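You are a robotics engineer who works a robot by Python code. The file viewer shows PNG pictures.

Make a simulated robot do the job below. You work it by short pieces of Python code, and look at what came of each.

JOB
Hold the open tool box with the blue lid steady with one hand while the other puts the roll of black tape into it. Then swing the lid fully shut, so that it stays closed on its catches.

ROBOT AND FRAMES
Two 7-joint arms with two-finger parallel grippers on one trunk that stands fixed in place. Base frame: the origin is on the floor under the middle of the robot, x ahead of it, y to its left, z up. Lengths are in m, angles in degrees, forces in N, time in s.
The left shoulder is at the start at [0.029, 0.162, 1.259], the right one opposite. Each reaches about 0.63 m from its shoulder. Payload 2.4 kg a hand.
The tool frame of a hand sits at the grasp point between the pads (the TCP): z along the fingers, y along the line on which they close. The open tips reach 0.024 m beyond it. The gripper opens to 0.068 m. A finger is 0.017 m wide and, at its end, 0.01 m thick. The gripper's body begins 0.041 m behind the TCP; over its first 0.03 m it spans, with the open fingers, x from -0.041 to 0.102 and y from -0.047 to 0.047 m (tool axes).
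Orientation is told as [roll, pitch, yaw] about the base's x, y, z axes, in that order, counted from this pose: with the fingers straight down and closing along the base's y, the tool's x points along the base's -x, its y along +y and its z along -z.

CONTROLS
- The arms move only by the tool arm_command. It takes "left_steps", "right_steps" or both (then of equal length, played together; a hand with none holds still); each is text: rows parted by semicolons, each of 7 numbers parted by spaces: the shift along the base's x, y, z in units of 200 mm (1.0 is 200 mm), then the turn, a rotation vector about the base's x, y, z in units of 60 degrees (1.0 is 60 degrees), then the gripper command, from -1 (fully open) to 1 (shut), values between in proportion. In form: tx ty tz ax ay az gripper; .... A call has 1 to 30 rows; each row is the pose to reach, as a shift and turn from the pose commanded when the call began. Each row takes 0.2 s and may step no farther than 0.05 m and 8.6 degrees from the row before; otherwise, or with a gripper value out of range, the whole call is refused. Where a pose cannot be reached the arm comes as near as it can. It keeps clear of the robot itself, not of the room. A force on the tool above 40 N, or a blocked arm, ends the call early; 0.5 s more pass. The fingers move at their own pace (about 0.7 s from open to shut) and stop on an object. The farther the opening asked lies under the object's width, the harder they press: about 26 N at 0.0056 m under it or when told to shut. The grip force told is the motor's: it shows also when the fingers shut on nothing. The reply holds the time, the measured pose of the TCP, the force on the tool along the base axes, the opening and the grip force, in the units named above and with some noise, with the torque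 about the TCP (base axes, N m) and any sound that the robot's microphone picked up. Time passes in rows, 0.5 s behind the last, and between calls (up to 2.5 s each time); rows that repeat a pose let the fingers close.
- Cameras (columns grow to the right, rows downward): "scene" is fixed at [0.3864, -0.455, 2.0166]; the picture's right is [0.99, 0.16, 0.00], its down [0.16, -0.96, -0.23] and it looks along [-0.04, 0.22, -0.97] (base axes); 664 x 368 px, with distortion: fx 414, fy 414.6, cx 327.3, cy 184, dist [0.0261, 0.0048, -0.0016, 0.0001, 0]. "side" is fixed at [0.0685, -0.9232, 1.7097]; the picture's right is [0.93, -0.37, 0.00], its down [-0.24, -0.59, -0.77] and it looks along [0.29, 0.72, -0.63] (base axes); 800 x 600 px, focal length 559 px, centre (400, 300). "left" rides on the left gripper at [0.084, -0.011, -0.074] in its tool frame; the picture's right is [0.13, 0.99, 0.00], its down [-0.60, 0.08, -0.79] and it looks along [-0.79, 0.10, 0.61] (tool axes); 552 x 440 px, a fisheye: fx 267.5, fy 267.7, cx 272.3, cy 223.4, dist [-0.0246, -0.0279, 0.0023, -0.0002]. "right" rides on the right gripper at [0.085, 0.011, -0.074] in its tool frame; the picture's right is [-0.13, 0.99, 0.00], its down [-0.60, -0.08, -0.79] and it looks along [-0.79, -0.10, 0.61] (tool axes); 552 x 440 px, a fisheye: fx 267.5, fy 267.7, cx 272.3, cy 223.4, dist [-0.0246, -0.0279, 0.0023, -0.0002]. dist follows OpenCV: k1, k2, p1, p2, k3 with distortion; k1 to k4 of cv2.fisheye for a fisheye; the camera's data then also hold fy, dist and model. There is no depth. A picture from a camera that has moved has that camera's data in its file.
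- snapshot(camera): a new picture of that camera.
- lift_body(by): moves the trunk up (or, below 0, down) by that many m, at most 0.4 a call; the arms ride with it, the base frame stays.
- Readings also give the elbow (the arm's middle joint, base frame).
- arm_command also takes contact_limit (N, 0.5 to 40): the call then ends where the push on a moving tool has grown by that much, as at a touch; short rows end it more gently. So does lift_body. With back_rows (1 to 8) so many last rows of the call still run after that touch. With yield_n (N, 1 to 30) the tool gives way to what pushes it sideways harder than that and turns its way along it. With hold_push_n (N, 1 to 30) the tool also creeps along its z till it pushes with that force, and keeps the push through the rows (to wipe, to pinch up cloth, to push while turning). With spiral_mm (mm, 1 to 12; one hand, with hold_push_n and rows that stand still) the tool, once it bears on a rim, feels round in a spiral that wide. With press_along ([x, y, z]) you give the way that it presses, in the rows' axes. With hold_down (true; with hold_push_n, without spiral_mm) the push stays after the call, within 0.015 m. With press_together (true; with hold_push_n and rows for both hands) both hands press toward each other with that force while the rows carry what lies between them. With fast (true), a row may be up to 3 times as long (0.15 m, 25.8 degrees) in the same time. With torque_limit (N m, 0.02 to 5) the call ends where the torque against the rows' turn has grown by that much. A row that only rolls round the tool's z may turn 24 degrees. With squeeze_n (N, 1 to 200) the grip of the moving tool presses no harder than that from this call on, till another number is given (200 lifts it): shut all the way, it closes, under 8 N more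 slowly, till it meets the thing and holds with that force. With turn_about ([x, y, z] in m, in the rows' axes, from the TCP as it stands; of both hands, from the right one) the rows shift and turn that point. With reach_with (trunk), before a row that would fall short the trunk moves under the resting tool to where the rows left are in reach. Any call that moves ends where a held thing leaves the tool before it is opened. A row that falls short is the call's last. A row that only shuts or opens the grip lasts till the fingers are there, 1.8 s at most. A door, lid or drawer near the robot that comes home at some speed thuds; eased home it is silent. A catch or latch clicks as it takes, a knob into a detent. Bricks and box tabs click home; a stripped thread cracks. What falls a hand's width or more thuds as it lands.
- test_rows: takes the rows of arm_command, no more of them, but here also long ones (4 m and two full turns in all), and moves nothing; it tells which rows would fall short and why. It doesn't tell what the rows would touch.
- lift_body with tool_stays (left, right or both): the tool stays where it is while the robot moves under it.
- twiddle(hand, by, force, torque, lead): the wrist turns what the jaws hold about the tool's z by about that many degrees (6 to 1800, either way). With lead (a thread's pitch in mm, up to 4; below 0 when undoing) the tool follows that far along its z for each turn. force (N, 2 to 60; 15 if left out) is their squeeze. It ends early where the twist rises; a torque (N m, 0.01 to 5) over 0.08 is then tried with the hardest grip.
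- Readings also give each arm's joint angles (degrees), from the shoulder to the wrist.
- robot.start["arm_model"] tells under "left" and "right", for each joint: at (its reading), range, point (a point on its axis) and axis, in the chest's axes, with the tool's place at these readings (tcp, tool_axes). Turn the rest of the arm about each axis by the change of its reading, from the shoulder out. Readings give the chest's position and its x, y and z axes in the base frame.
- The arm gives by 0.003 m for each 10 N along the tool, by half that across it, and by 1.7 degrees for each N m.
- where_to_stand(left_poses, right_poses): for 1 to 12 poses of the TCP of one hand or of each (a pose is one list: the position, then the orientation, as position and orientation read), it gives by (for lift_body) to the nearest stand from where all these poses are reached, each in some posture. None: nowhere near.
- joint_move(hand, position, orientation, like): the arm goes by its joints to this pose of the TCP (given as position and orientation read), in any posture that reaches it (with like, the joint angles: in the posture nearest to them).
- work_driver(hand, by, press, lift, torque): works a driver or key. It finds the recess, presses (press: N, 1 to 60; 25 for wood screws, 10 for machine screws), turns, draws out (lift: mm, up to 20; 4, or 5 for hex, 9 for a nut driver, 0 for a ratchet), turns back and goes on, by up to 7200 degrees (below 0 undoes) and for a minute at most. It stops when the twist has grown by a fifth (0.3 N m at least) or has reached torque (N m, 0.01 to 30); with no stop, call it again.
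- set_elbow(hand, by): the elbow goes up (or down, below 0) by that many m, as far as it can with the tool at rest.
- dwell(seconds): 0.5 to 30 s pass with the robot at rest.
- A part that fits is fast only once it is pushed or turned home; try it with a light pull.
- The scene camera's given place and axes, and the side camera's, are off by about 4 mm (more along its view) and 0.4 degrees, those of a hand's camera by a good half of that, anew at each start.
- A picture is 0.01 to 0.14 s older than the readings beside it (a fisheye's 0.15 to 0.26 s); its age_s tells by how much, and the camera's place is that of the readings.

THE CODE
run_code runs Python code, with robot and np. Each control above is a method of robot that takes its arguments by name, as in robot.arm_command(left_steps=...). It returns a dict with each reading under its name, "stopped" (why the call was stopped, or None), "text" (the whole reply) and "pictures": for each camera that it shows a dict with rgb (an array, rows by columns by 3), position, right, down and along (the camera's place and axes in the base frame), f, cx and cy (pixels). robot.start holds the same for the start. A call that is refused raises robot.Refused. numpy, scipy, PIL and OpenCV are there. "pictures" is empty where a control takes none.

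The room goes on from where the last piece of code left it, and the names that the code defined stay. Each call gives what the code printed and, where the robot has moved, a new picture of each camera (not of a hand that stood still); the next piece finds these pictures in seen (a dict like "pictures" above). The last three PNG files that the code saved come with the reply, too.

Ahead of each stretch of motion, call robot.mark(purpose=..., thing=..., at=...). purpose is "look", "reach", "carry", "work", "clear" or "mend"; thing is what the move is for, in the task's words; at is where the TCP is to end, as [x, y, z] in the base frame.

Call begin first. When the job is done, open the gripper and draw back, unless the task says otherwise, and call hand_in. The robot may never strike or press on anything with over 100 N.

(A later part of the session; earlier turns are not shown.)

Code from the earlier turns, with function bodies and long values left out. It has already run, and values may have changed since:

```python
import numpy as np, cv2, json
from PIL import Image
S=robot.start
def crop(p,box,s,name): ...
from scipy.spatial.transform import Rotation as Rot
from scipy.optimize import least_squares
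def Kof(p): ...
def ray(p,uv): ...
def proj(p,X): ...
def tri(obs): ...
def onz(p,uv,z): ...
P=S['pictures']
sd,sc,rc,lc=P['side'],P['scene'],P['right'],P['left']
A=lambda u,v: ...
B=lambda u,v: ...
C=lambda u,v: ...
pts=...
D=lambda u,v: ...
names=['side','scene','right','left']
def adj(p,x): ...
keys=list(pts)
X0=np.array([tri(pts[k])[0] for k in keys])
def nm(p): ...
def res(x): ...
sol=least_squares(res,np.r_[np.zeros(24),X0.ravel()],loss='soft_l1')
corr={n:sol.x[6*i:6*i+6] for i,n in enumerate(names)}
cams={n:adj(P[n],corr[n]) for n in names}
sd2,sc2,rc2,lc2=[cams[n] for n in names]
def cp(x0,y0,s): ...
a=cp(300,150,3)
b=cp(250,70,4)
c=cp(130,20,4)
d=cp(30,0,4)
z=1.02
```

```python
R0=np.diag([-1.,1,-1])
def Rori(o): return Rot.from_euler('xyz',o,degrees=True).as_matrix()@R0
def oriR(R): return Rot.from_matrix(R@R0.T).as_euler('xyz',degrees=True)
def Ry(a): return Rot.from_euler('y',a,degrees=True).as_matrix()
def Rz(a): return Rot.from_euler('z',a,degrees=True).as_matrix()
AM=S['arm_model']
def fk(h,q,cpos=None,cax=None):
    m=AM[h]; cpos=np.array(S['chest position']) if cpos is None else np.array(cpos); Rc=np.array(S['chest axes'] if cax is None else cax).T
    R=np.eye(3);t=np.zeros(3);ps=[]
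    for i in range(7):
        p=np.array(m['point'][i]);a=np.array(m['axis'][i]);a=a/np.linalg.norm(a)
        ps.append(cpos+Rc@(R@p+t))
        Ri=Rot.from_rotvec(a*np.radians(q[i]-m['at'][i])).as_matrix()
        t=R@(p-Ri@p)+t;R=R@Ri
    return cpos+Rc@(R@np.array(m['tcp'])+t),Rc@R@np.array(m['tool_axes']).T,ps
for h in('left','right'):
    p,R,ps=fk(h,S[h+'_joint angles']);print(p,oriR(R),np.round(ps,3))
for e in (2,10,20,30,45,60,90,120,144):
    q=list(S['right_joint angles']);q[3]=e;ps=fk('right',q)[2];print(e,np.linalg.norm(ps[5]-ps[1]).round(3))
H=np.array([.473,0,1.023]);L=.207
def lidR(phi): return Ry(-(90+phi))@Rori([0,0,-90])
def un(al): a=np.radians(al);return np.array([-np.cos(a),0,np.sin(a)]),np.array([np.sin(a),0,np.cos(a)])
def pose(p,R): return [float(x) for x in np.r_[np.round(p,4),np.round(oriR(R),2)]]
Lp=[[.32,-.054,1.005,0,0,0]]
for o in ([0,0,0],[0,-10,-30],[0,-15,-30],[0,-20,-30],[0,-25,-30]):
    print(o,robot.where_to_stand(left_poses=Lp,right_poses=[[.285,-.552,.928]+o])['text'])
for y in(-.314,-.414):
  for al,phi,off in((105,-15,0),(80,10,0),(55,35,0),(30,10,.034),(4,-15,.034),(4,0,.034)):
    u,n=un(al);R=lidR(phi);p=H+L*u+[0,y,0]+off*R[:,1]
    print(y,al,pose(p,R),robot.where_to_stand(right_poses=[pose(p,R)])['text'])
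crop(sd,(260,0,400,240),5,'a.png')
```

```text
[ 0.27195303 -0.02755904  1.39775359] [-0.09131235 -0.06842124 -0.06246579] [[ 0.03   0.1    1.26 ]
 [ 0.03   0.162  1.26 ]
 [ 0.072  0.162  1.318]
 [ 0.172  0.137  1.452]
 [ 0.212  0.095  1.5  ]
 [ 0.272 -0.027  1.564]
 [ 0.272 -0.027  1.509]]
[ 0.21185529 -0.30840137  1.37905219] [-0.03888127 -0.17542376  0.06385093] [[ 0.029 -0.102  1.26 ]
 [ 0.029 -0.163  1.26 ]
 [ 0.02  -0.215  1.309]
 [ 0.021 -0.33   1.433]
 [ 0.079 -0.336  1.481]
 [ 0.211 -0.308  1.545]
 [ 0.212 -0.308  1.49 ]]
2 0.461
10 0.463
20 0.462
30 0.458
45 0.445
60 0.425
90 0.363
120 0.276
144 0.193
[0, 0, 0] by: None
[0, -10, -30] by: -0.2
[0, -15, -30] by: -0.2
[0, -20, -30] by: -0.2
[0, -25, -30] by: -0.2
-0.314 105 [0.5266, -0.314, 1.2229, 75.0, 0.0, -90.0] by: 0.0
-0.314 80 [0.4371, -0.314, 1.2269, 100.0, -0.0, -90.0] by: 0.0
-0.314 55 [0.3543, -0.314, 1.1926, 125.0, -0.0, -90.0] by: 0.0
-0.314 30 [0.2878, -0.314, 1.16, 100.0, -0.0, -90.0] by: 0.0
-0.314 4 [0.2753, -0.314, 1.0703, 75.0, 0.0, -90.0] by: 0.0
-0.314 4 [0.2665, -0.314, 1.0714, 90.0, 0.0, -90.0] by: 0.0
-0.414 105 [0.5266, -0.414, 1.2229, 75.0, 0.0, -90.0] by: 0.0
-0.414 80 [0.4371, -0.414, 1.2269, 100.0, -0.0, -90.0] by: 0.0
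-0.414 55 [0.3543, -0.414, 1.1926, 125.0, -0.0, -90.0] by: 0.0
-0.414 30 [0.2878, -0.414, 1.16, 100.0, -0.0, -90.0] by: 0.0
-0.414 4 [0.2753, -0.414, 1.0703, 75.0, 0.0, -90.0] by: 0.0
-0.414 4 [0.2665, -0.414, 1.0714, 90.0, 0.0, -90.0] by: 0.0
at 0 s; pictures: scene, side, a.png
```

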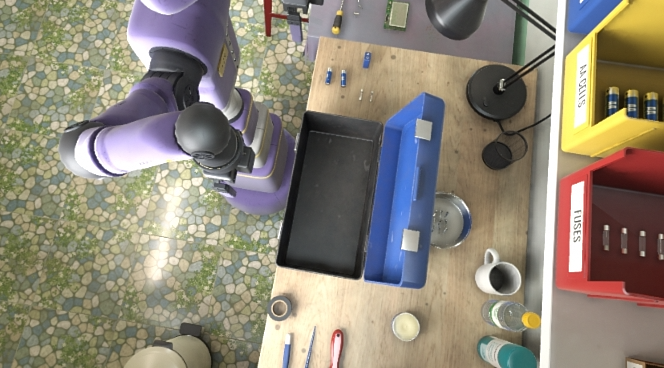

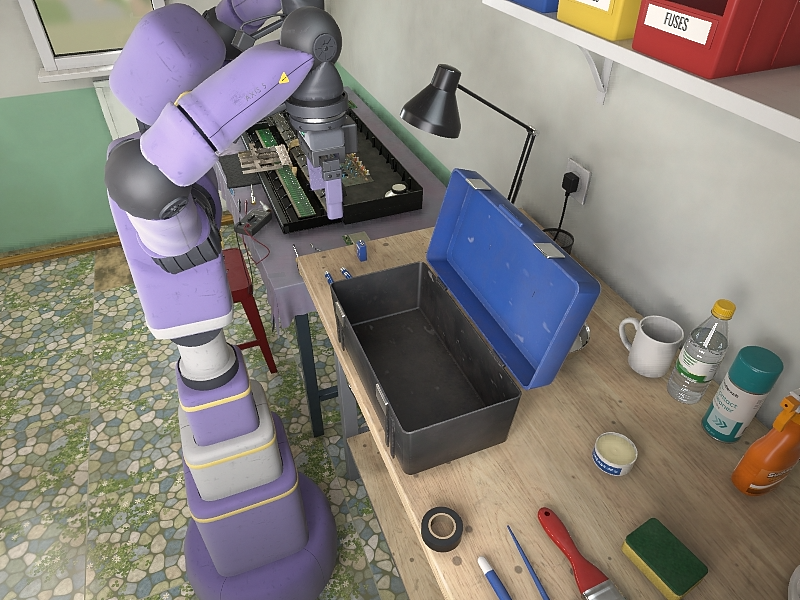

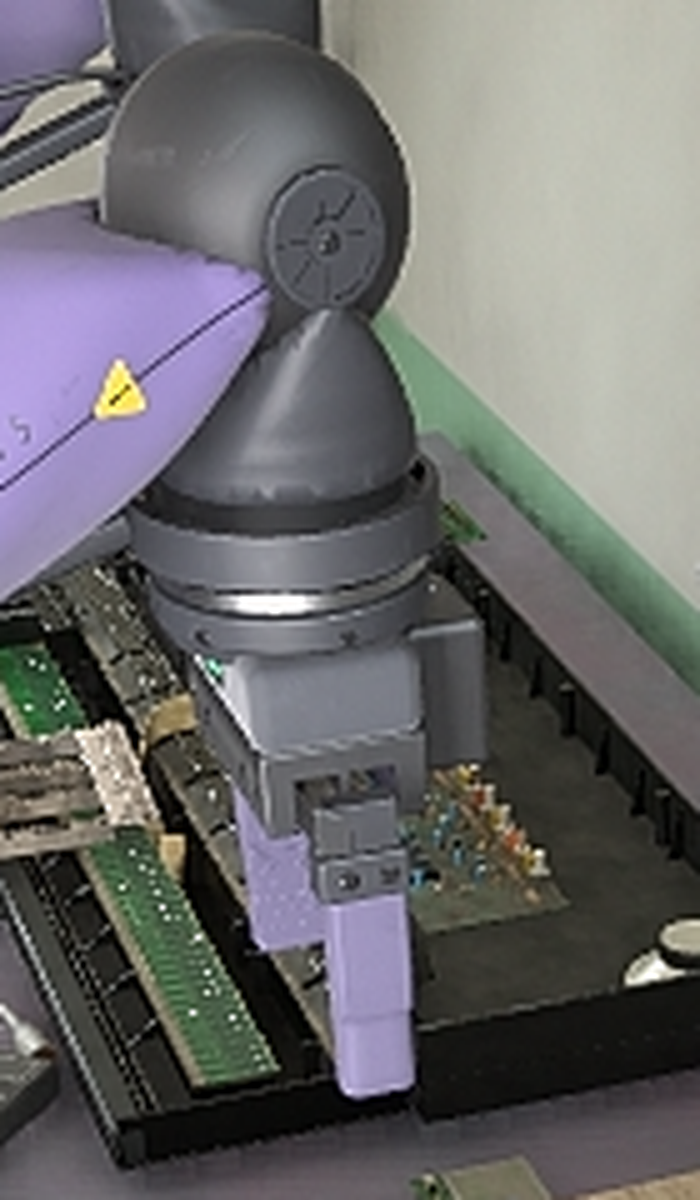

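```python
from scipy.interpolate import PchipInterpolator
from scipy.spatial.transform import Slerp, RotationSpline
cur={h:dict(p=np.array(S[h+'_position']),R=Rori(S[h+'_orientation']),w=.068) for h in('left','right')}
def gv(w): return float(np.clip(1-2*w/.068,-1,1))
def rows(h,seq):
    c=cur[h];out=[]
    for p,R,w in seq:
        out.append(' '.join(f'{x:.5f}' for x in np.r_[(np.array(p)-c['p'])/.2,np.degrees(Rot.from_matrix(R@c['R'].T).as_rotvec())/60,gv(w)]))
    return '; '.join(out)
def path(h,wps,n=None,vmax=.04,amax=7.5,start=None):
    c=cur[h]; W=[start or (c['p'],c['R'],c['w'])]+list(wps)
    Pp=np.array([w[0] for w in W],float);Rs=Rot.from_matrix(np.array([w[1] for w in W]))
    d=[max(np.linalg.norm(Pp[i+1]-Pp[i])/vmax,np.degrees((Rs[i+1]*Rs[i].inv()).magnitude())/amax,1e-3) for i in range(len(W)-1)]
    s=np.r_[0,np.cumsum(d)];fp=PchipInterpolator(s,Pp);fr=Slerp(s,Rs)
    N=n or max(2,int(np.ceil(s[-1])))
    while True:
        v=np.minimum(1,np.minimum(np.arange(N)+1,N-np.arange(N))/2.5);t=np.minimum(np.cumsum(v)/v.sum()*s[-1],s[-1])
        seq=[(fp(x),fr(x).as_matrix(),float(np.interp(x,s,[w[2] for w in W]))) for x in t]
        al=[W[0]]+seq
        dp=max(np.linalg.norm(np.array(al[i+1][0])-al[i][0]) for i in range(N));da=max(np.degrees(Rot.from_matrix(al[i+1][1]@al[i][1].T).magnitude()) for i in range(N))
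        if n or (dp<=vmax*1.1 and da<=min(8.4,amax*1.1)): return seq
        N+=1
def show(r,hs=('left','right')):
    print('t',r['time_s'],'stopped',r['stopped'])
    for h in hs: print(h,r[h+'_position'],r[h+'_orientation'],'F',r[h+'_force'],'T',r[h+'_ft_torque'],'open',r[h+'_opening'],r[h+'_grasp_force'],'q',r[h+'_joint angles'],'elbow',r[h+'_elbow'])
def go(left=None,right=None,**kw):
    global last
    a={}
    if left:a['left_steps']=rows('left',left)
    if right:a['right_steps']=rows('right',right)
    r=robot.arm_command(**a,**kw);last=r
    for h,s in(('left',left),('right',right)):
        if s:
            if r['stopped'] or 'yield_n' in kw or 'hold_push_n' in kw: cur[h]=dict(p=np.array(r[h+'_position']),R=Rori(r[h+'_orientation']),w=s[-1][2])
            else: cur[h]=dict(p=np.array(s[-1][0],float),R=s[-1][1],w=s[-1][2])
    print(r['text']);return r
def test(left=None,right=None):
    a={}
    if left:a['left_steps']=rows('left',left)
    if right:a['right_steps']=rows('right',right)
    print(robot.test_rows(**a)['text'])
Rt=Rori([0,-15,-30])
test(left=[([.32,-.054,1.075],R0,.04),([.32,-.054,1.005],R0,.04)],right=[([.27,-.543,.99],Rt,.068),([.285,-.552,.928],Rt,.068)])
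```

```text
every row is in reach
at 0 s; pictures: scene, side
```

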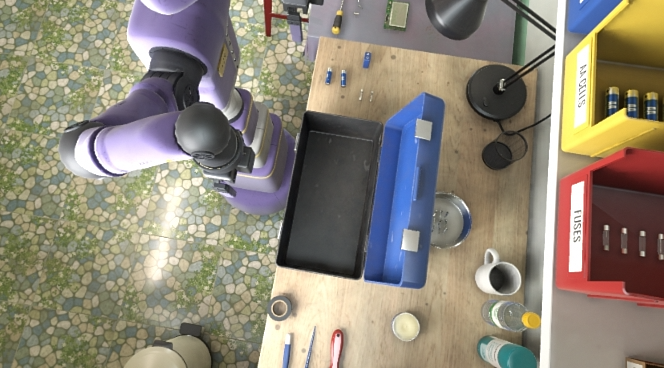

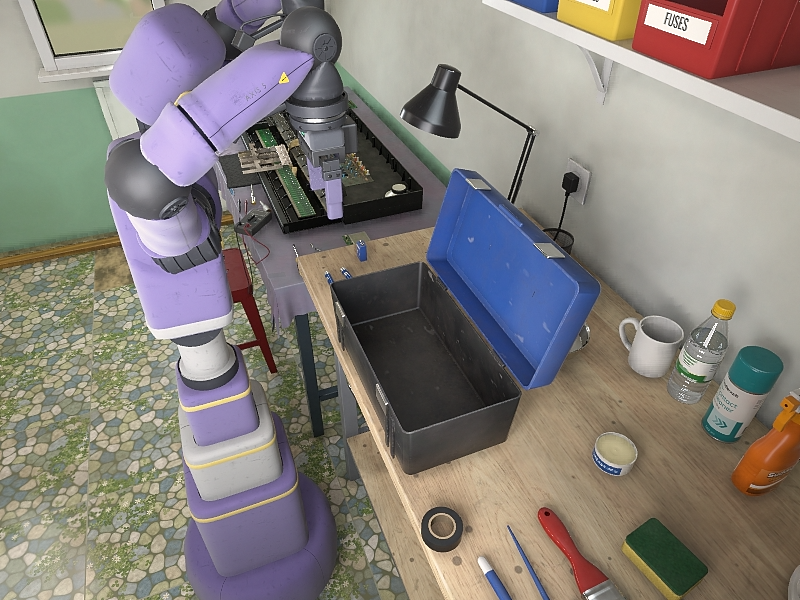

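```python
Rt=Rori([0,-20,-30]);Rp=Rori([0,-20,-80])
def lidpose(y,al,phi,off,w):
    u,n=un(al);R=lidR(phi);return (H+L*u+[0,y,0]+off*R[:,1],R,w)
for y in(-.314,-.414):
    seq=[([.22,-.50,1.15],Rt,.068),([.27,-.543,.99],Rt,.068),([.285,-.552,.928],Rt,.068),([.285,-.54,1.075],Rt,.06),([.37,-.38,1.08],Rp,.06),([.37,-.38,.935],Rp,.06),([.37,-.38,1.08],Rp,.06),
     ([.47,y,1.238],lidR(-15),.04),lidpose(y,105,-15,0,0),lidpose(y,90,0,0,0),lidpose(y,75,15,0,0),lidpose(y,55,35,0,0),lidpose(y,55,35,.034,.068),lidpose(y,40,15,.034,.068),lidpose(y,20,-5,.034,.068),lidpose(y,4,-15,.034,.068),([.23,y,1.08],lidR(-15),.068),([.27,-.3,1.13],lidR(-70),.0),([.29,-.252,1.09],lidR(-80),.0)]
    print(y,len(seq))
    test(left=[([.32,-.054,1.075],R0,.04)]+[([.32,-.054,1.005],R0,.04)]*9+[([.28,0.08,1.12],R0,.04)]*(len(seq)-10),right=seq)
```

```text
-0.314 19
right hand would fall short: row 18, 19 (row 18: joint 4 at its end (1 is at the shoulder); short by 0.058 m and 53.0 degrees; another posture of the arm reaches the last pose; with reach_with the robot looks for a place from which the rows are in reach)
-0.414 19
right hand would fall short: row 17, 18, 19 (row 17: joint 1, 7 at its end (1 is at the shoulder); short by 0.025 m and 0.0 degrees; another posture of the arm reaches the last pose; with reach_with the robot looks for a place from which the rows are in reach)
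at 0 s; pictures: scene, side
```

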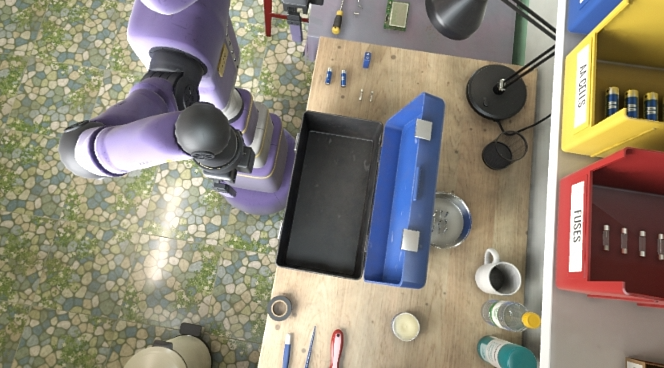

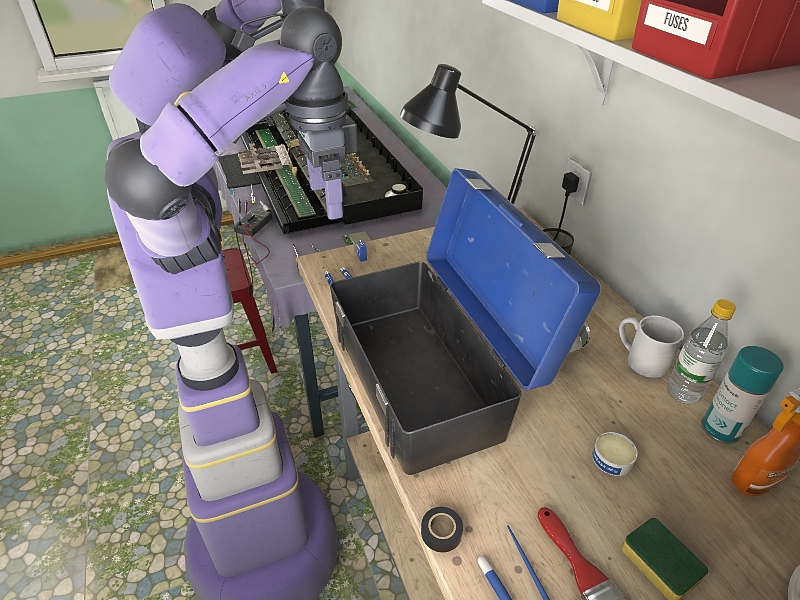

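```python
T=np.array([.285,-.552,.928]);hover=T-.05*Rt[:,2]
Lg=np.array([.32,-.0545,1.007])
rs=path('right',[([.243,-.525,1.12],Rt,.068),(hover,Rt,.068)])
ls=path('left',[([.32,-.0545,1.09],R0,.04),(Lg,R0,.04)],n=len(rs))
print(len(rs))
robot.mark(purpose='reach',thing='tool box wall (left hand) and roll of black tape (right hand)',at=Lg.tolist())
r=go(left=ls,right=rs)
```

```text
14
time_s: 4.2
left_position: [0.3183, -0.053, 1.0082]
left_orientation: [0.2, 0.2, -0.3]
left_force: [1.0, -0.6, -0.3]
left_ft_torque: [0.0, 0.02, -0.02]
left_opening: 0.0392
left_grasp_force: 0.0
left_joint angles: [104.3, -1.9, -124.8, 89.5, 105.0, -55.8, 82.7]
left_elbow: [0.2646, 0.1336, 1.2945]
right_position: [0.2692, -0.5438, 0.9745]
right_orientation: [-0.1, -20.0, -30.1]
right_force: [0.2, 0.2, -0.9]
right_ft_torque: [-0.01, 0.01, 0.01]
right_opening: 0.0682
right_grasp_force: 0.1
right_joint angles: [37.7, 88.0, -68.4, 64.7, 102.2, -39.7, 3.7]
right_elbow: [0.0572, -0.3992, 1.2397]
left joints allow a turn about the tool's z of: [250.0, -100.0]
right joints allow a turn about the tool's z of: [170.0, -170.0]
trunk travel left (down, up): [-0.473, 0.377]
chest position: [0.0152, -0.0038, 1.2594]
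chest axes: [[0.9992, 0.0001, -0.0411], [0.0, 1.0, 0.0032], [0.0411, -0.0032, 0.9992]]
at 4 s; pictures: scene, right, left, side
```

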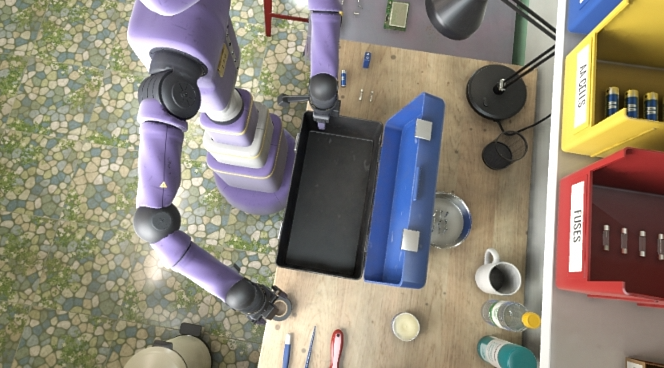

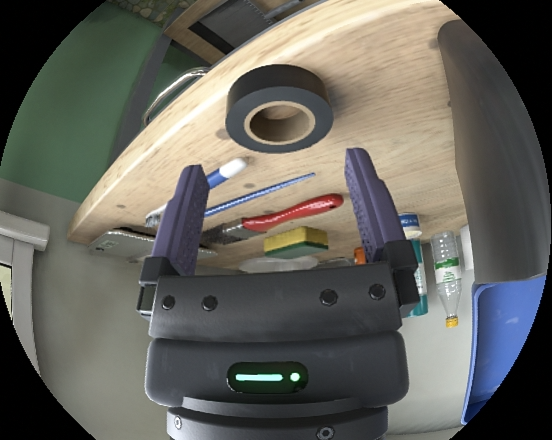

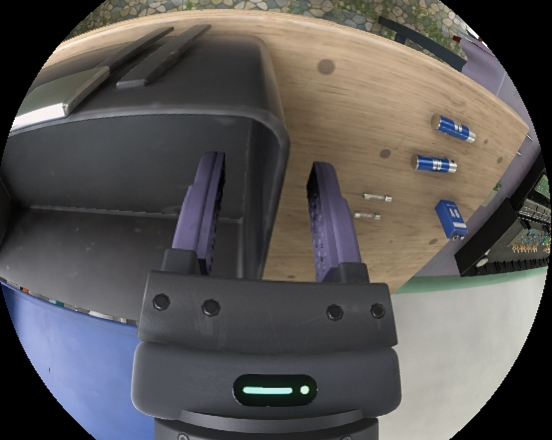

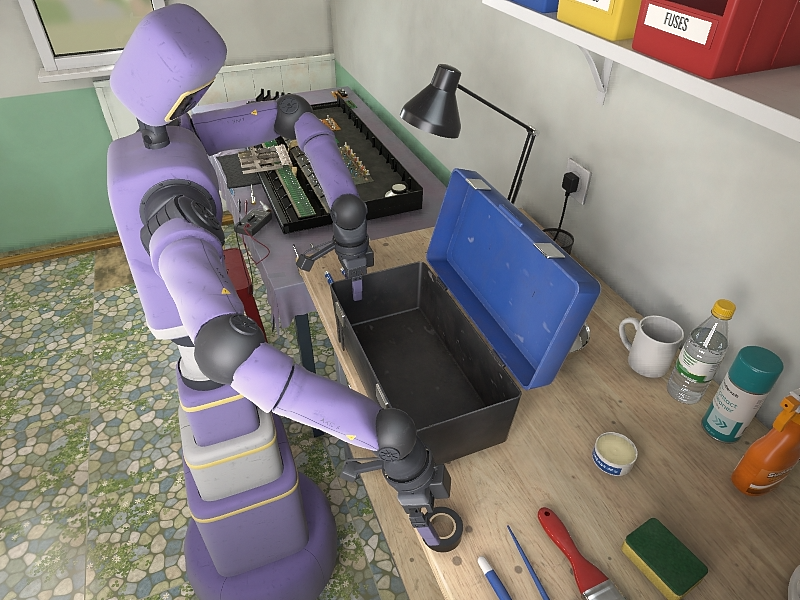

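```python
V1=dict(seen)
def over(p,box,s,name,lines):
    im=np.array(Image.fromarray(p['rgb']).crop(box).resize(((box[2]-box[0])*s,(box[3]-box[1])*s),Image.LANCZOS))
    for X,col in lines:
        uv=(proj(p,X)-box[:2]+.5)*s-.5
        cv2.polylines(im,[np.round(uv).astype(np.int32)],False,col,1,cv2.LINE_AA)
    Image.fromarray(im).save(name)
def circ(c,r): t=np.linspace(0,2*np.pi,60);return np.array(c)+np.stack([r*np.cos(t),r*np.sin(t),0*t],1)
def fingers(r,h):
    p=np.array(r[h+'_position']);R=Rori(r[h+'_orientation']);w=r[h+'_opening'];o=[]
    for s in(1,-1):
        o.append((p+np.array([[.0085,s*w/2,-.02],[.0085,s*w/2,.024],[-.0085,s*w/2,.024],[-.0085,s*w/2,-.02]])@R.T,(255,255,0)))
    return o
over(V1['right'],(160,40,400,270),5,'a.png',[(circ([.285,-.552,.919],.031),(0,255,0)),(circ([.285,-.552,.919],.0207),(0,255,0)),(circ([.285,-.552,.9],.031),(255,0,0))]+fingers(r,'right'))
over(V1['left'],(150,20,390,290),4,'b.png',[(np.linspace([.27,-.0545,1.02],[.46,-.0545,1.02],20),(0,255,0)),(np.linspace([.267,-.0545,1.02],[.267,-.2,1.02],20),(0,255,0))]+fingers(r,'left'))
over(adj(V1['side'],corr['side']),(330,400,490,570),6,'c.png',[(circ([.285,-.552,.919],.031),(0,255,0))]+fingers(r,'right'))
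```

```text
at 4 s; pictures: a.png, b.png, c.png
```

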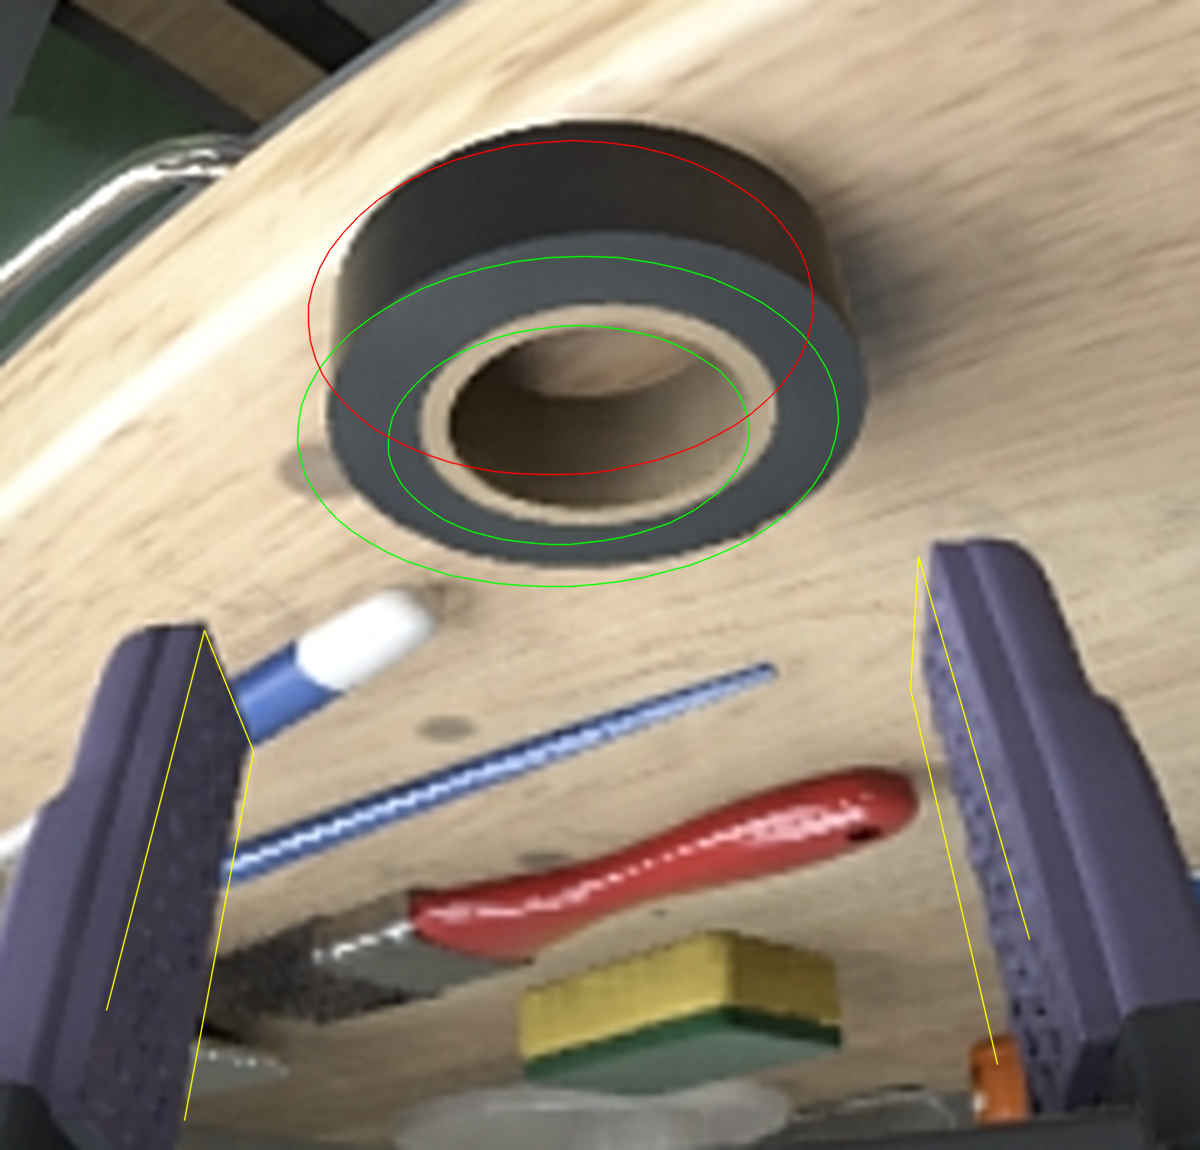

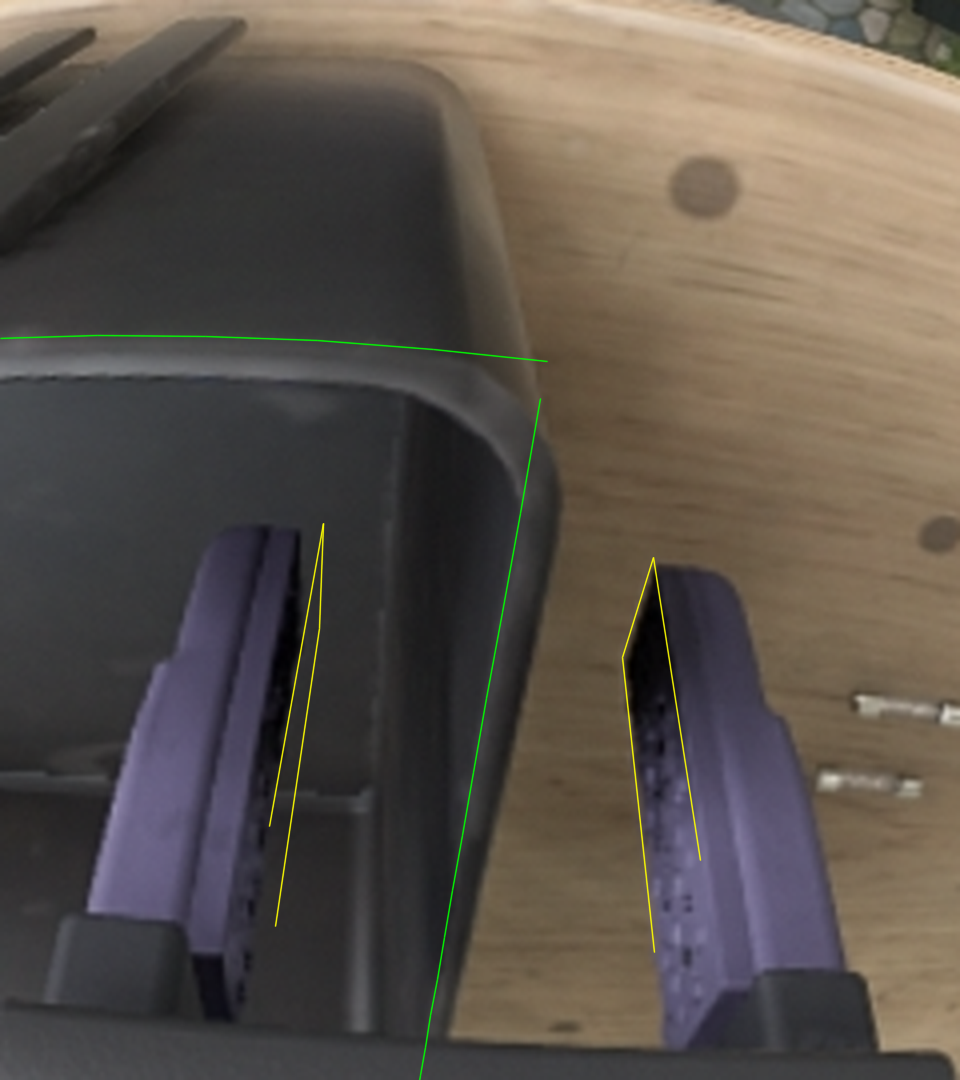

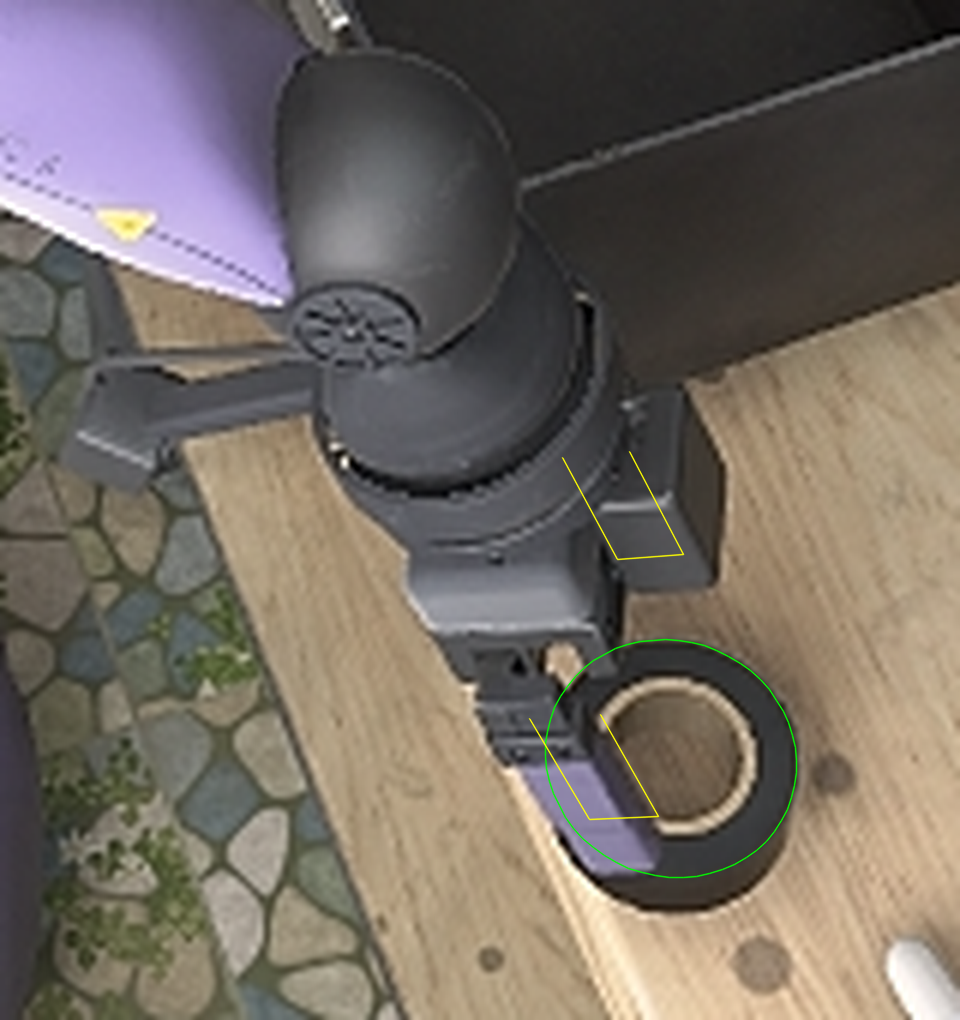

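```python
a=cp(160,40,5);p=V1['right']
core=[(420,428),(470,345),(600,304),(720,340),(776,412),(715,495),(590,524),(470,500)]
outer=[(328,420),(380,512),(470,552),(590,567),(720,545),(820,482),(868,390),(600,232),(450,266),(760,264)]
bot=[(600,119),(480,143),(385,200),(720,143),(800,205)]
def fit(p,sh):
    def f(x):
        o=[]
        for q,rad,z in((core,x[3],x[2]),(outer,.031,x[2]),(bot,.031,x[4])):
            for u in q:
                oo,d=ray(p,a(u[0]-sh[0],u[1]-sh[1]));X=oo+d*(z-oo[2])/d[2];o.append((np.linalg.norm(X[:2]-x[:2])-rad)*1000)
        return o
    s=least_squares(f,[.285,-.552,.919,.0207,.9]);return s.x.round(4),np.abs(s.fun).max()
print(fit(p,(0,0)),fit(p,(7,-8)))
for h in('left','right'): print(h,cur[h]['p'],r[h+'_position'],fk(h,r[h+'_joint angles'],r['chest position'],r['chest axes'])[0])
b=cp(150,20,4)
print([onz(V1['left'],b(u[0]+12,u[1]),1.02) for u in[(516,600),(546,600),(460,880),(484,880)]])
```

```text
(array([ 0.2865, -0.5489,  0.9166,  0.0205,  0.8974]), np.float64(0.918100226001483)) (array([ 0.2862, -0.5497,  0.9176,  0.0205,  0.8987]), np.float64(0.8712113194694269))
left [ 0.32   -0.0545  1.007 ] [0.3183, -0.053, 1.0082] [ 0.31566266 -0.05009881  1.00995512]
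right [ 0.27019009 -0.5434495   0.97498463] [0.2692, -0.5438, 0.9745] [ 0.26812008 -0.54207447  0.97600893]
[array([ 0.2885, -0.0526,  1.02  ]), array([ 0.2881, -0.0502,  1.02  ]), array([ 0.3278, -0.0526,  1.02  ]), array([ 0.3275, -0.05  ,  1.02  ])]
at 4 s; pictures: none, as the robot has not moved
```

```python
Lg=np.array([.32,-.0535,1.007])
robot.mark(purpose='reach',thing='tool box (hold it steady by its wall)',at=Lg.tolist())
r=go(left=[(Lg,R0,.02),(Lg,R0,0),(Lg,R0,0)])
T=np.array([.282,-.5463,.9275])
robot.mark(purpose='reach',thing='roll of black tape',at=T.tolist())
r=go(right=[(T-d*Rt[:,2],Rt,.068) for d in(.036,.024,.012,0)],contact_limit=6)
```

```text
time_s: 5.2
left_position: [0.3181, -0.0501, 1.0087]
left_orientation: [-1.9, 0.1, -0.1]
left_force: [0.6, 0.6, 1.2]
left_mean force: [-0.49, -0.68, 1.41]
left_ft_torque: [-0.9, -0.07, 0.03]
left_opening: 0.0042
left_grasp_force: 25.8
left_joint angles: [104.2, -0.2, -124.7, 90.7, 104.3, -53.9, 82.5]
left_elbow: [0.2655, 0.139, 1.2943]
right_position: [0.2693, -0.5437, 0.9744]
right_orientation: [-0.1, -20.0, -30.1]
right_force: [0.0, -0.3, 0.0]
right_mean force: [-0.4, 0.12, 0.17]
right_ft_torque: [0.03, 0.01, -0.01]
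right_opening: 0.0682
right_grasp_force: 0.1
right_joint angles: [37.7, 87.9, -68.4, 64.6, 102.3, -39.7, 3.6]
right_elbow: [0.054, -0.4013, 1.2401]
left joints allow a turn about the tool's z of: [250.0, -100.0]
trunk travel left (down, up): [-0.473, 0.377]
chest position: [0.0152, -0.0034, 1.2594]
chest axes: [[0.9992, 0.0001, -0.041], [0.0, 1.0, 0.0029], [0.041, -0.0029, 0.9992]]
time_s: 8.4
left_position: [0.3181, -0.0501, 1.0087]
left_orientation: [-2.0, 0.2, -0.2]
left_force: [1.4, 0.9, 1.5]
left_ft_torque: [-0.97, 0.37, -0.07]
left_opening: 0.0045
left_grasp_force: 26.1
left_joint angles: [104.2, -0.2, -124.7, 90.8, 104.3, -53.9, 82.6]
left_elbow: [0.2655, 0.139, 1.2943]
right_position: [0.2794, -0.543, 0.9288]
right_orientation: [-0.1, -20.0, -30.1]
right_force: [0.2, 0.0, 1.4]
right_ft_torque: [-0.03, -0.01, 0.0]
right_opening: 0.0682
right_grasp_force: 0.0
right_joint angles: [35.7, 77.3, -67.7, 51.4, 104.5, -37.2, -2.9]
right_elbow: [0.0812, -0.3888, 1.2022]
right joints allow a turn about the tool's z of: [170.0, -170.0]
trunk travel left (down, up): [-0.473, 0.377]
chest position: [0.0153, -0.0033, 1.2594]
chest axes: [[0.9992, 0.0001, -0.0411], [0.0, 1.0, 0.0028], [0.0411, -0.0028, 0.9991]]
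at 8 s; pictures: scene, right, left, side
```

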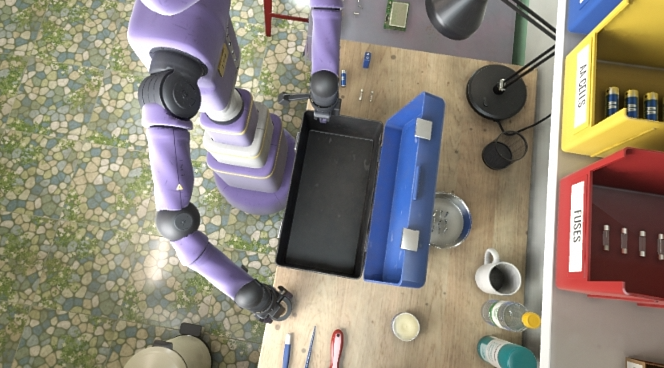

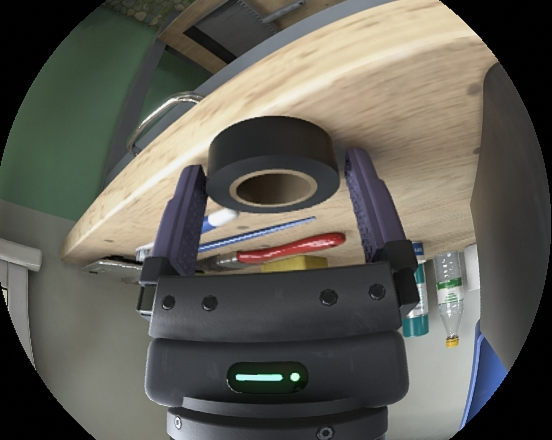

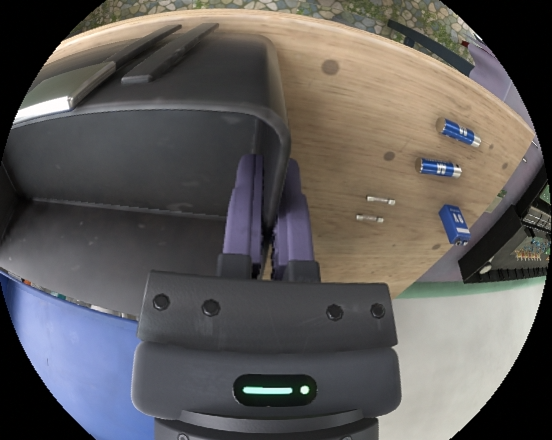

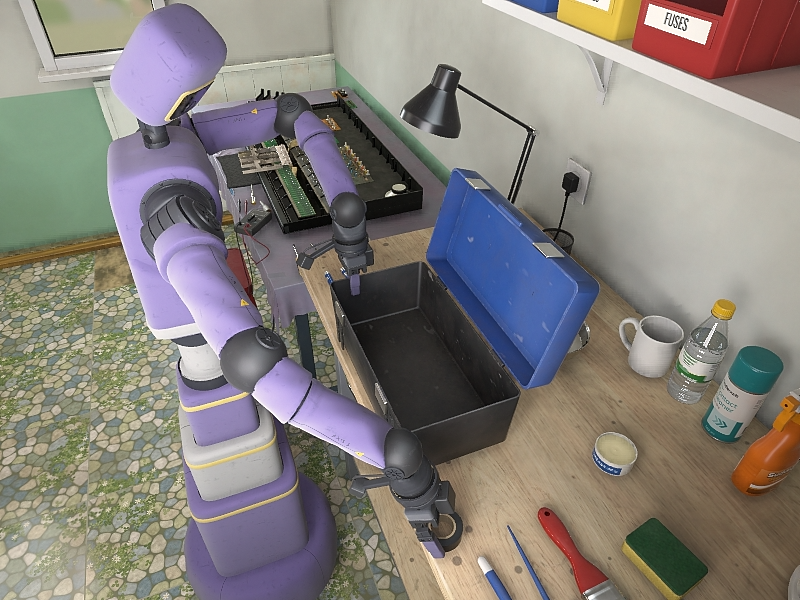

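```python
V2=dict(seen)
over(V2['right'],(160,70,400,290),5,'a.png',[(circ([.2865,-.5489,.9166],.031),(0,255,0)),(circ([.2865,-.5489,.8974],.031),(255,0,0))]+fingers(r,'right'))
def rimline():
    return np.array([[.267,-.451,1.02],[.267,-.053,1.02],[.471,-.053,1.02],[.471,-.451,1.02],[.267,-.451,1.02]])
over(adj(V2['side'],corr['side']),(310,150,620,580),3,'c.png',[(circ([.285,-.552,.919],.031),(0,255,0)),(rimline(),(0,255,0))]+fingers(r,'right'))
def shift(p0,p1,uv,hw=10):
    g=lambda p:cv2.cvtColor(p['rgb'],cv2.COLOR_RGB2GRAY)
    q,st,e=cv2.calcOpticalFlowPyrLK(g(p0),g(p1),np.float32([[uv]]),None,winSize=(hw*2+1,hw*2+1),maxLevel=1);return (q.ravel()-uv).round(2)
for uv in[(423,129),(410,240),(362,277),(382,123),(405,326)]: print(uv,shift(V1['scene'],V2['scene'],uv))
```

```text
(423, 129) [-0.01 -0.59]
(410, 240) [-0.29 -0.67]
(362, 277) [-0.29 -0.74]
(382, 123) [ 0.1  -0.48]
(405, 326) [-0.   -0.01]
at 8 s; pictures: a.png, c.png
```

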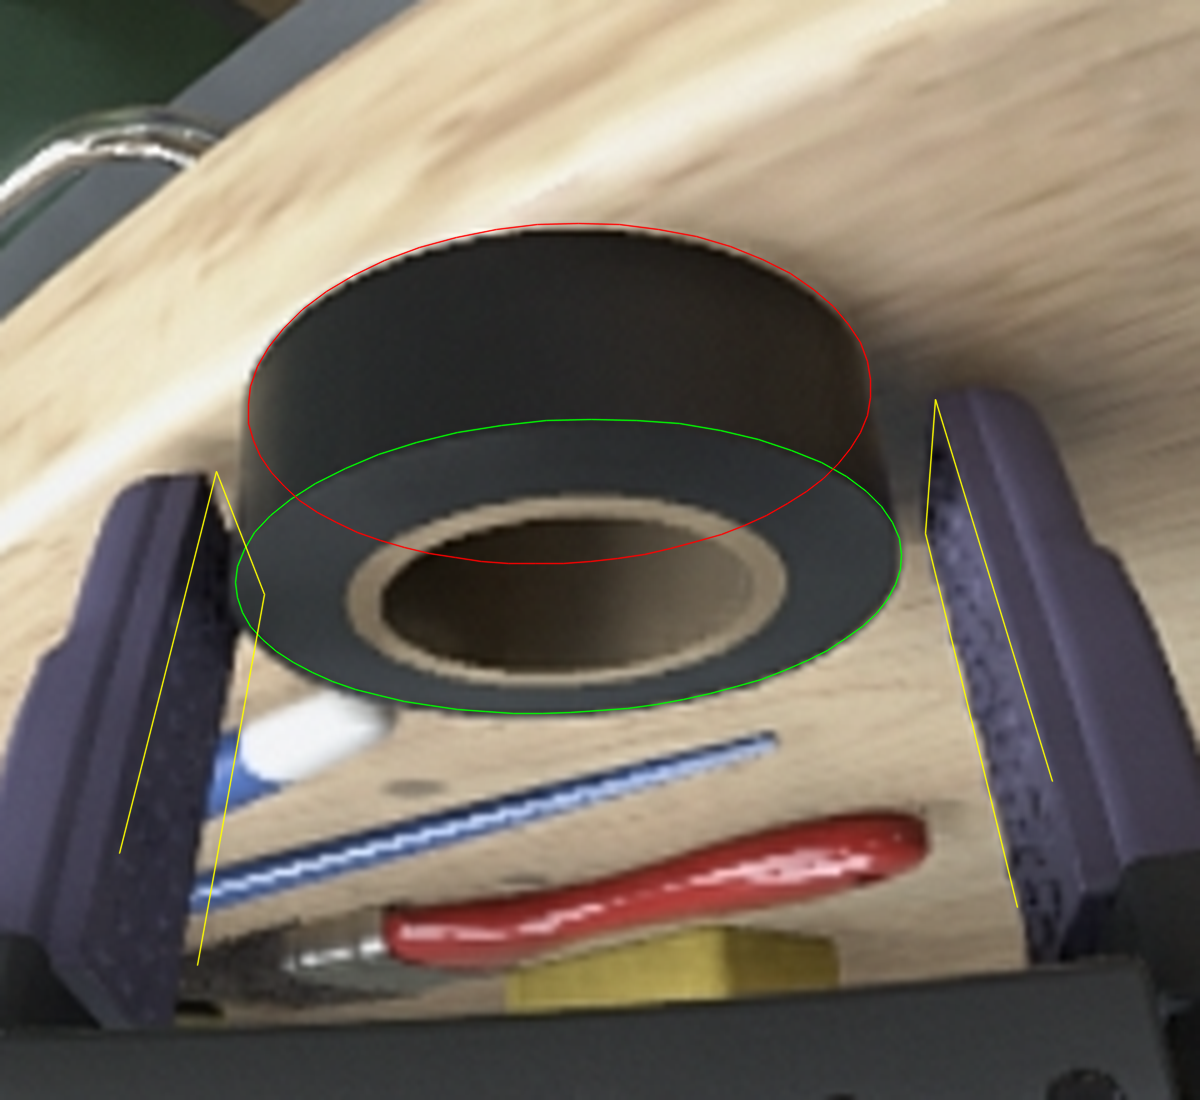

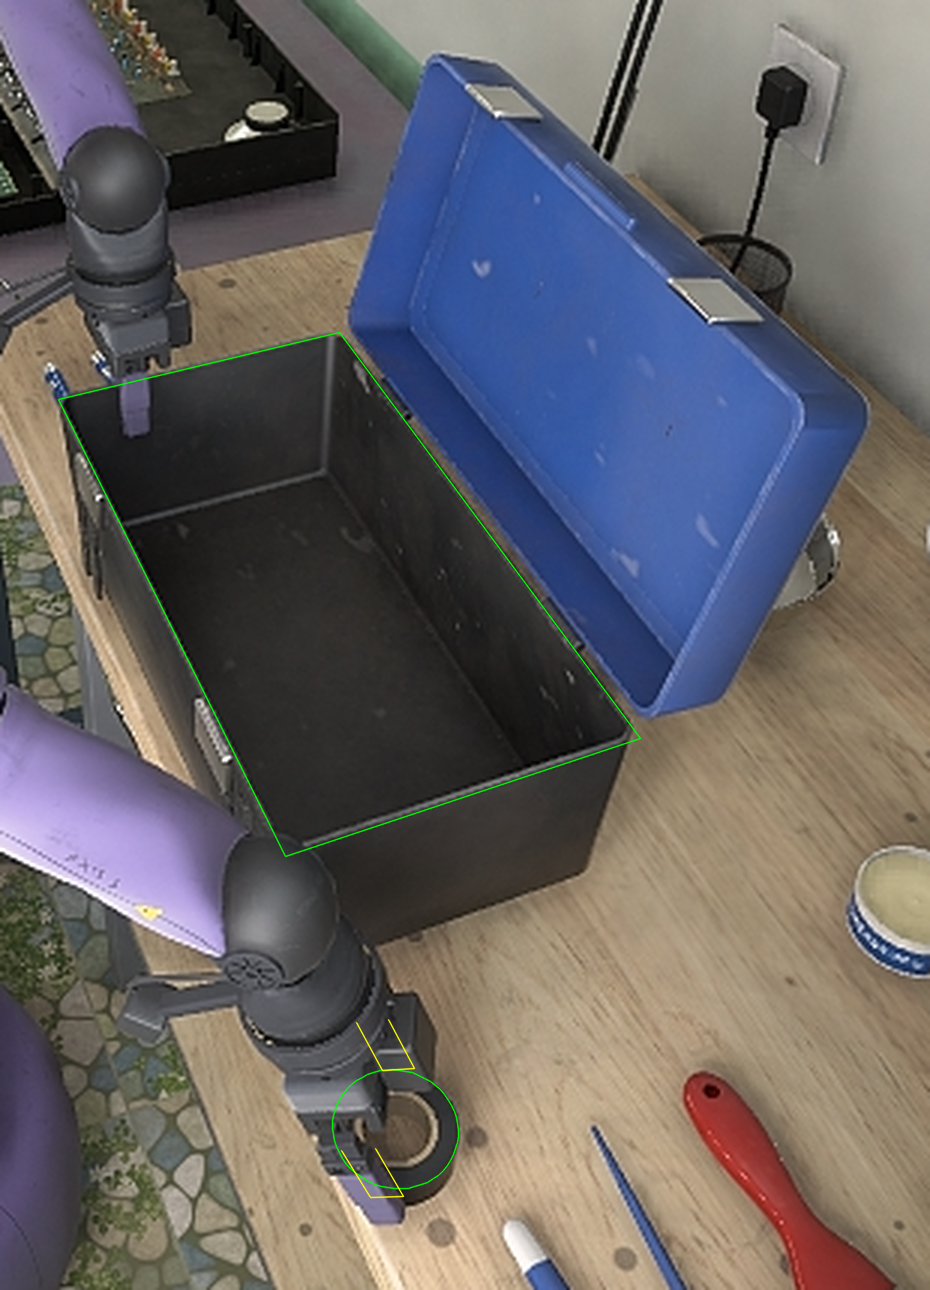

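```python
r=go(right=[(T,Rt,0),(T,Rt,0)])
assert .055<r['right_opening']<.065
robot.mark(purpose='carry',thing='roll of black tape',at=[.368,-.36,.932])
seq=path('right',[([.283,-.538,1.03],Rt,0),([.30,-.50,1.082],Rori([0,-20,-42]),0),([.36,-.385,1.075],Rori([0,-20,-75]),0),([.368,-.36,1.02],Rp,0),([.368,-.36,.944],Rp,0)],vmax=.035)
for s in seq: print(np.round(s[0],3),oriR(s[1]).round())
r=go(right=seq)
```

```text
time_s: 9.7
left_position: [0.3181, -0.0501, 1.0087]
left_orientation: [-2.0, 0.2, -0.2]
left_force: [0.3, -0.4, 1.3]
left_mean force: [0.12, 0.33, 1.18]
left_ft_torque: [-0.97, -0.02, -0.05]
left_opening: 0.0045
left_grasp_force: 25.7
left_joint angles: [104.2, -0.1, -124.7, 90.8, 104.3, -53.9, 82.6]
left_elbow: [0.2655, 0.139, 1.2943]
right_position: [0.2795, -0.5439, 0.9282]
right_orientation: [-0.2, -19.7, -30.0]
right_force: [-0.6, 0.4, 0.6]
right_mean force: [0.04, 0.13, 0.08]
right_ft_torque: [-0.01, 0.05, -0.02]
right_opening: 0.0608
right_grasp_force: 26.0
right_joint angles: [36.0, 77.0, -67.7, 51.1, 104.1, -37.5, -2.8]
right_elbow: [0.0824, -0.3898, 1.2017]
right joints allow a turn about the tool's z of: [170.0, -170.0]
trunk travel left (down, up): [-0.473, 0.377]
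chest position: [0.0154, -0.0034, 1.2594]
chest axes: [[0.9991, 0.0001, -0.0412], [0.0, 1.0, 0.0029], [0.0412, -0.0029, 0.9991]]
[ 0.282 -0.546  0.942] [ -0. -20. -30.]
[ 0.282 -0.545  0.969] [ -0. -20. -30.]
[ 0.282 -0.542  1.   ] [ -0. -20. -30.]
[ 0.283 -0.538  1.03 ] [ -0. -20. -30.]
[ 0.289 -0.524  1.061] [  0. -20. -36.]
[ 0.299 -0.502  1.082] [  0. -20. -41.]
[ 0.31  -0.48   1.082] [  0. -20. -48.]
[ 0.325 -0.454  1.081] [  0. -20. -55.]
[ 0.339 -0.427  1.08 ] [  0. -20. -62.]
[ 0.352 -0.403  1.078] [ -0. -20. -69.]
[ 0.36  -0.384  1.075] [  0. -20. -75.]
[ 0.366 -0.367  1.049] [  0. -20. -78.]
[ 0.368 -0.36   1.015] [  0. -20. -80.]
[ 0.368 -0.36   0.983] [  0. -20. -80.]
[ 0.368 -0.36   0.957] [  0. -20. -80.]
[ 0.368 -0.36   0.944] [  0. -20. -80.]
time_s: 14.0
left_position: [0.3181, -0.0501, 1.0087]
left_orientation: [-1.7, -0.3, -0.1]
left_force: [0.9, 0.7, 1.7]
left_ft_torque: [-0.95, -0.14, 0.01]
left_opening: 0.0046
left_grasp_force: 25.9
left_joint angles: [104.6, -0.6, -124.8, 91.2, 103.9, -53.9, 83.5]
left_elbow: [0.2655, 0.1355, 1.2993]
right_position: [0.3661, -0.3584, 0.9442]
right_orientation: [-0.2, -20.1, -79.9]
right_force: [0.2, 0.6, 0.0]
right_ft_torque: [-0.01, 0.0, -0.01]
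right_opening: 0.0608
right_grasp_force: 25.8
right_joint angles: [44.7, 56.4, -57.0, 81.1, 47.0, -82.0, 103.2]
right_elbow: [0.1454, -0.3502, 1.1563]
right joints allow a turn about the tool's z of: [150.0, -280.0]
trunk travel left (down, up): [-0.473, 0.377]
chest position: [0.015, -0.0017, 1.2591]
chest axes: [[0.9991, 0.0001, -0.0422], [0.0, 1.0, 0.0019], [0.0422, -0.0019, 0.9991]]
at 14 s; pictures: scene, right, side
```

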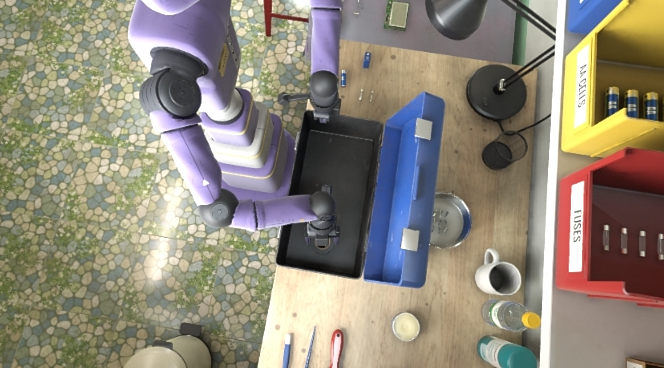

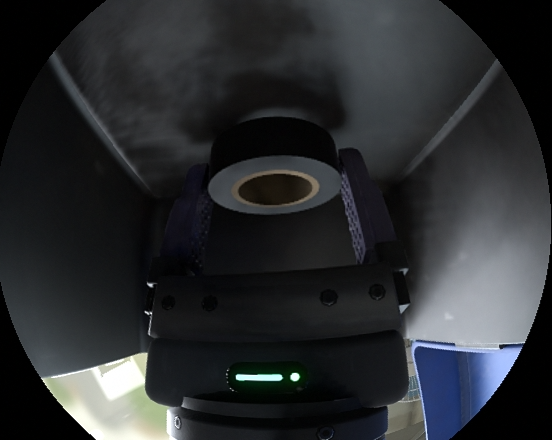

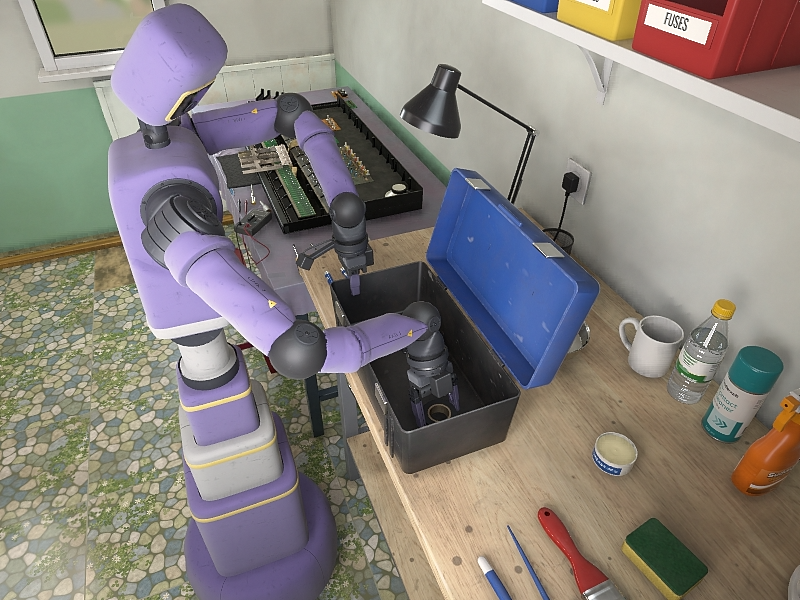

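```python
r=go(right=[([.368,-.36,z],Rp,0) for z in(.939,.936,.934,.932,.930,.928)],contact_limit=3)
```

```text
time_s: 15.8
left_position: [0.3181, -0.0501, 1.0087]
left_orientation: [-2.6, -0.3, -0.1]
left_force: [0.6, 1.1, 0.2]
left_ft_torque: [-0.72, 0.5, -0.14]
left_opening: 0.0041
left_grasp_force: 26.0
left_joint angles: [104.4, 0.2, -124.6, 91.7, 103.5, -53.1, 83.4]
left_elbow: [0.2648, 0.1427, 1.2929]
right_position: [0.3654, -0.3577, 0.9313]
right_orientation: [-0.1, -20.1, -79.9]
right_force: [-1.0, 1.1, 0.6]
right_ft_torque: [-0.01, 0.0, 0.03]
right_opening: 0.0608
right_grasp_force: 25.9
right_joint angles: [43.8, 55.1, -57.3, 79.1, 46.1, -80.2, 103.1]
right_elbow: [0.1434, -0.3456, 1.1524]
right joints allow a turn about the tool's z of: [140.0, -280.0]
trunk travel left (down, up): [-0.472, 0.377]
chest position: [0.0145, -0.0017, 1.2591]
chest axes: [[0.9991, 0.0001, -0.0419], [0.0, 1.0, 0.0019], [0.0419, -0.0019, 0.9991]]
stopped in row 6 (right hand): the force on the tool changed by as much as was asked; the commanded pose now lies on the row's line, as far along as the tool got
at 16 s; pictures: scene, right, side
```

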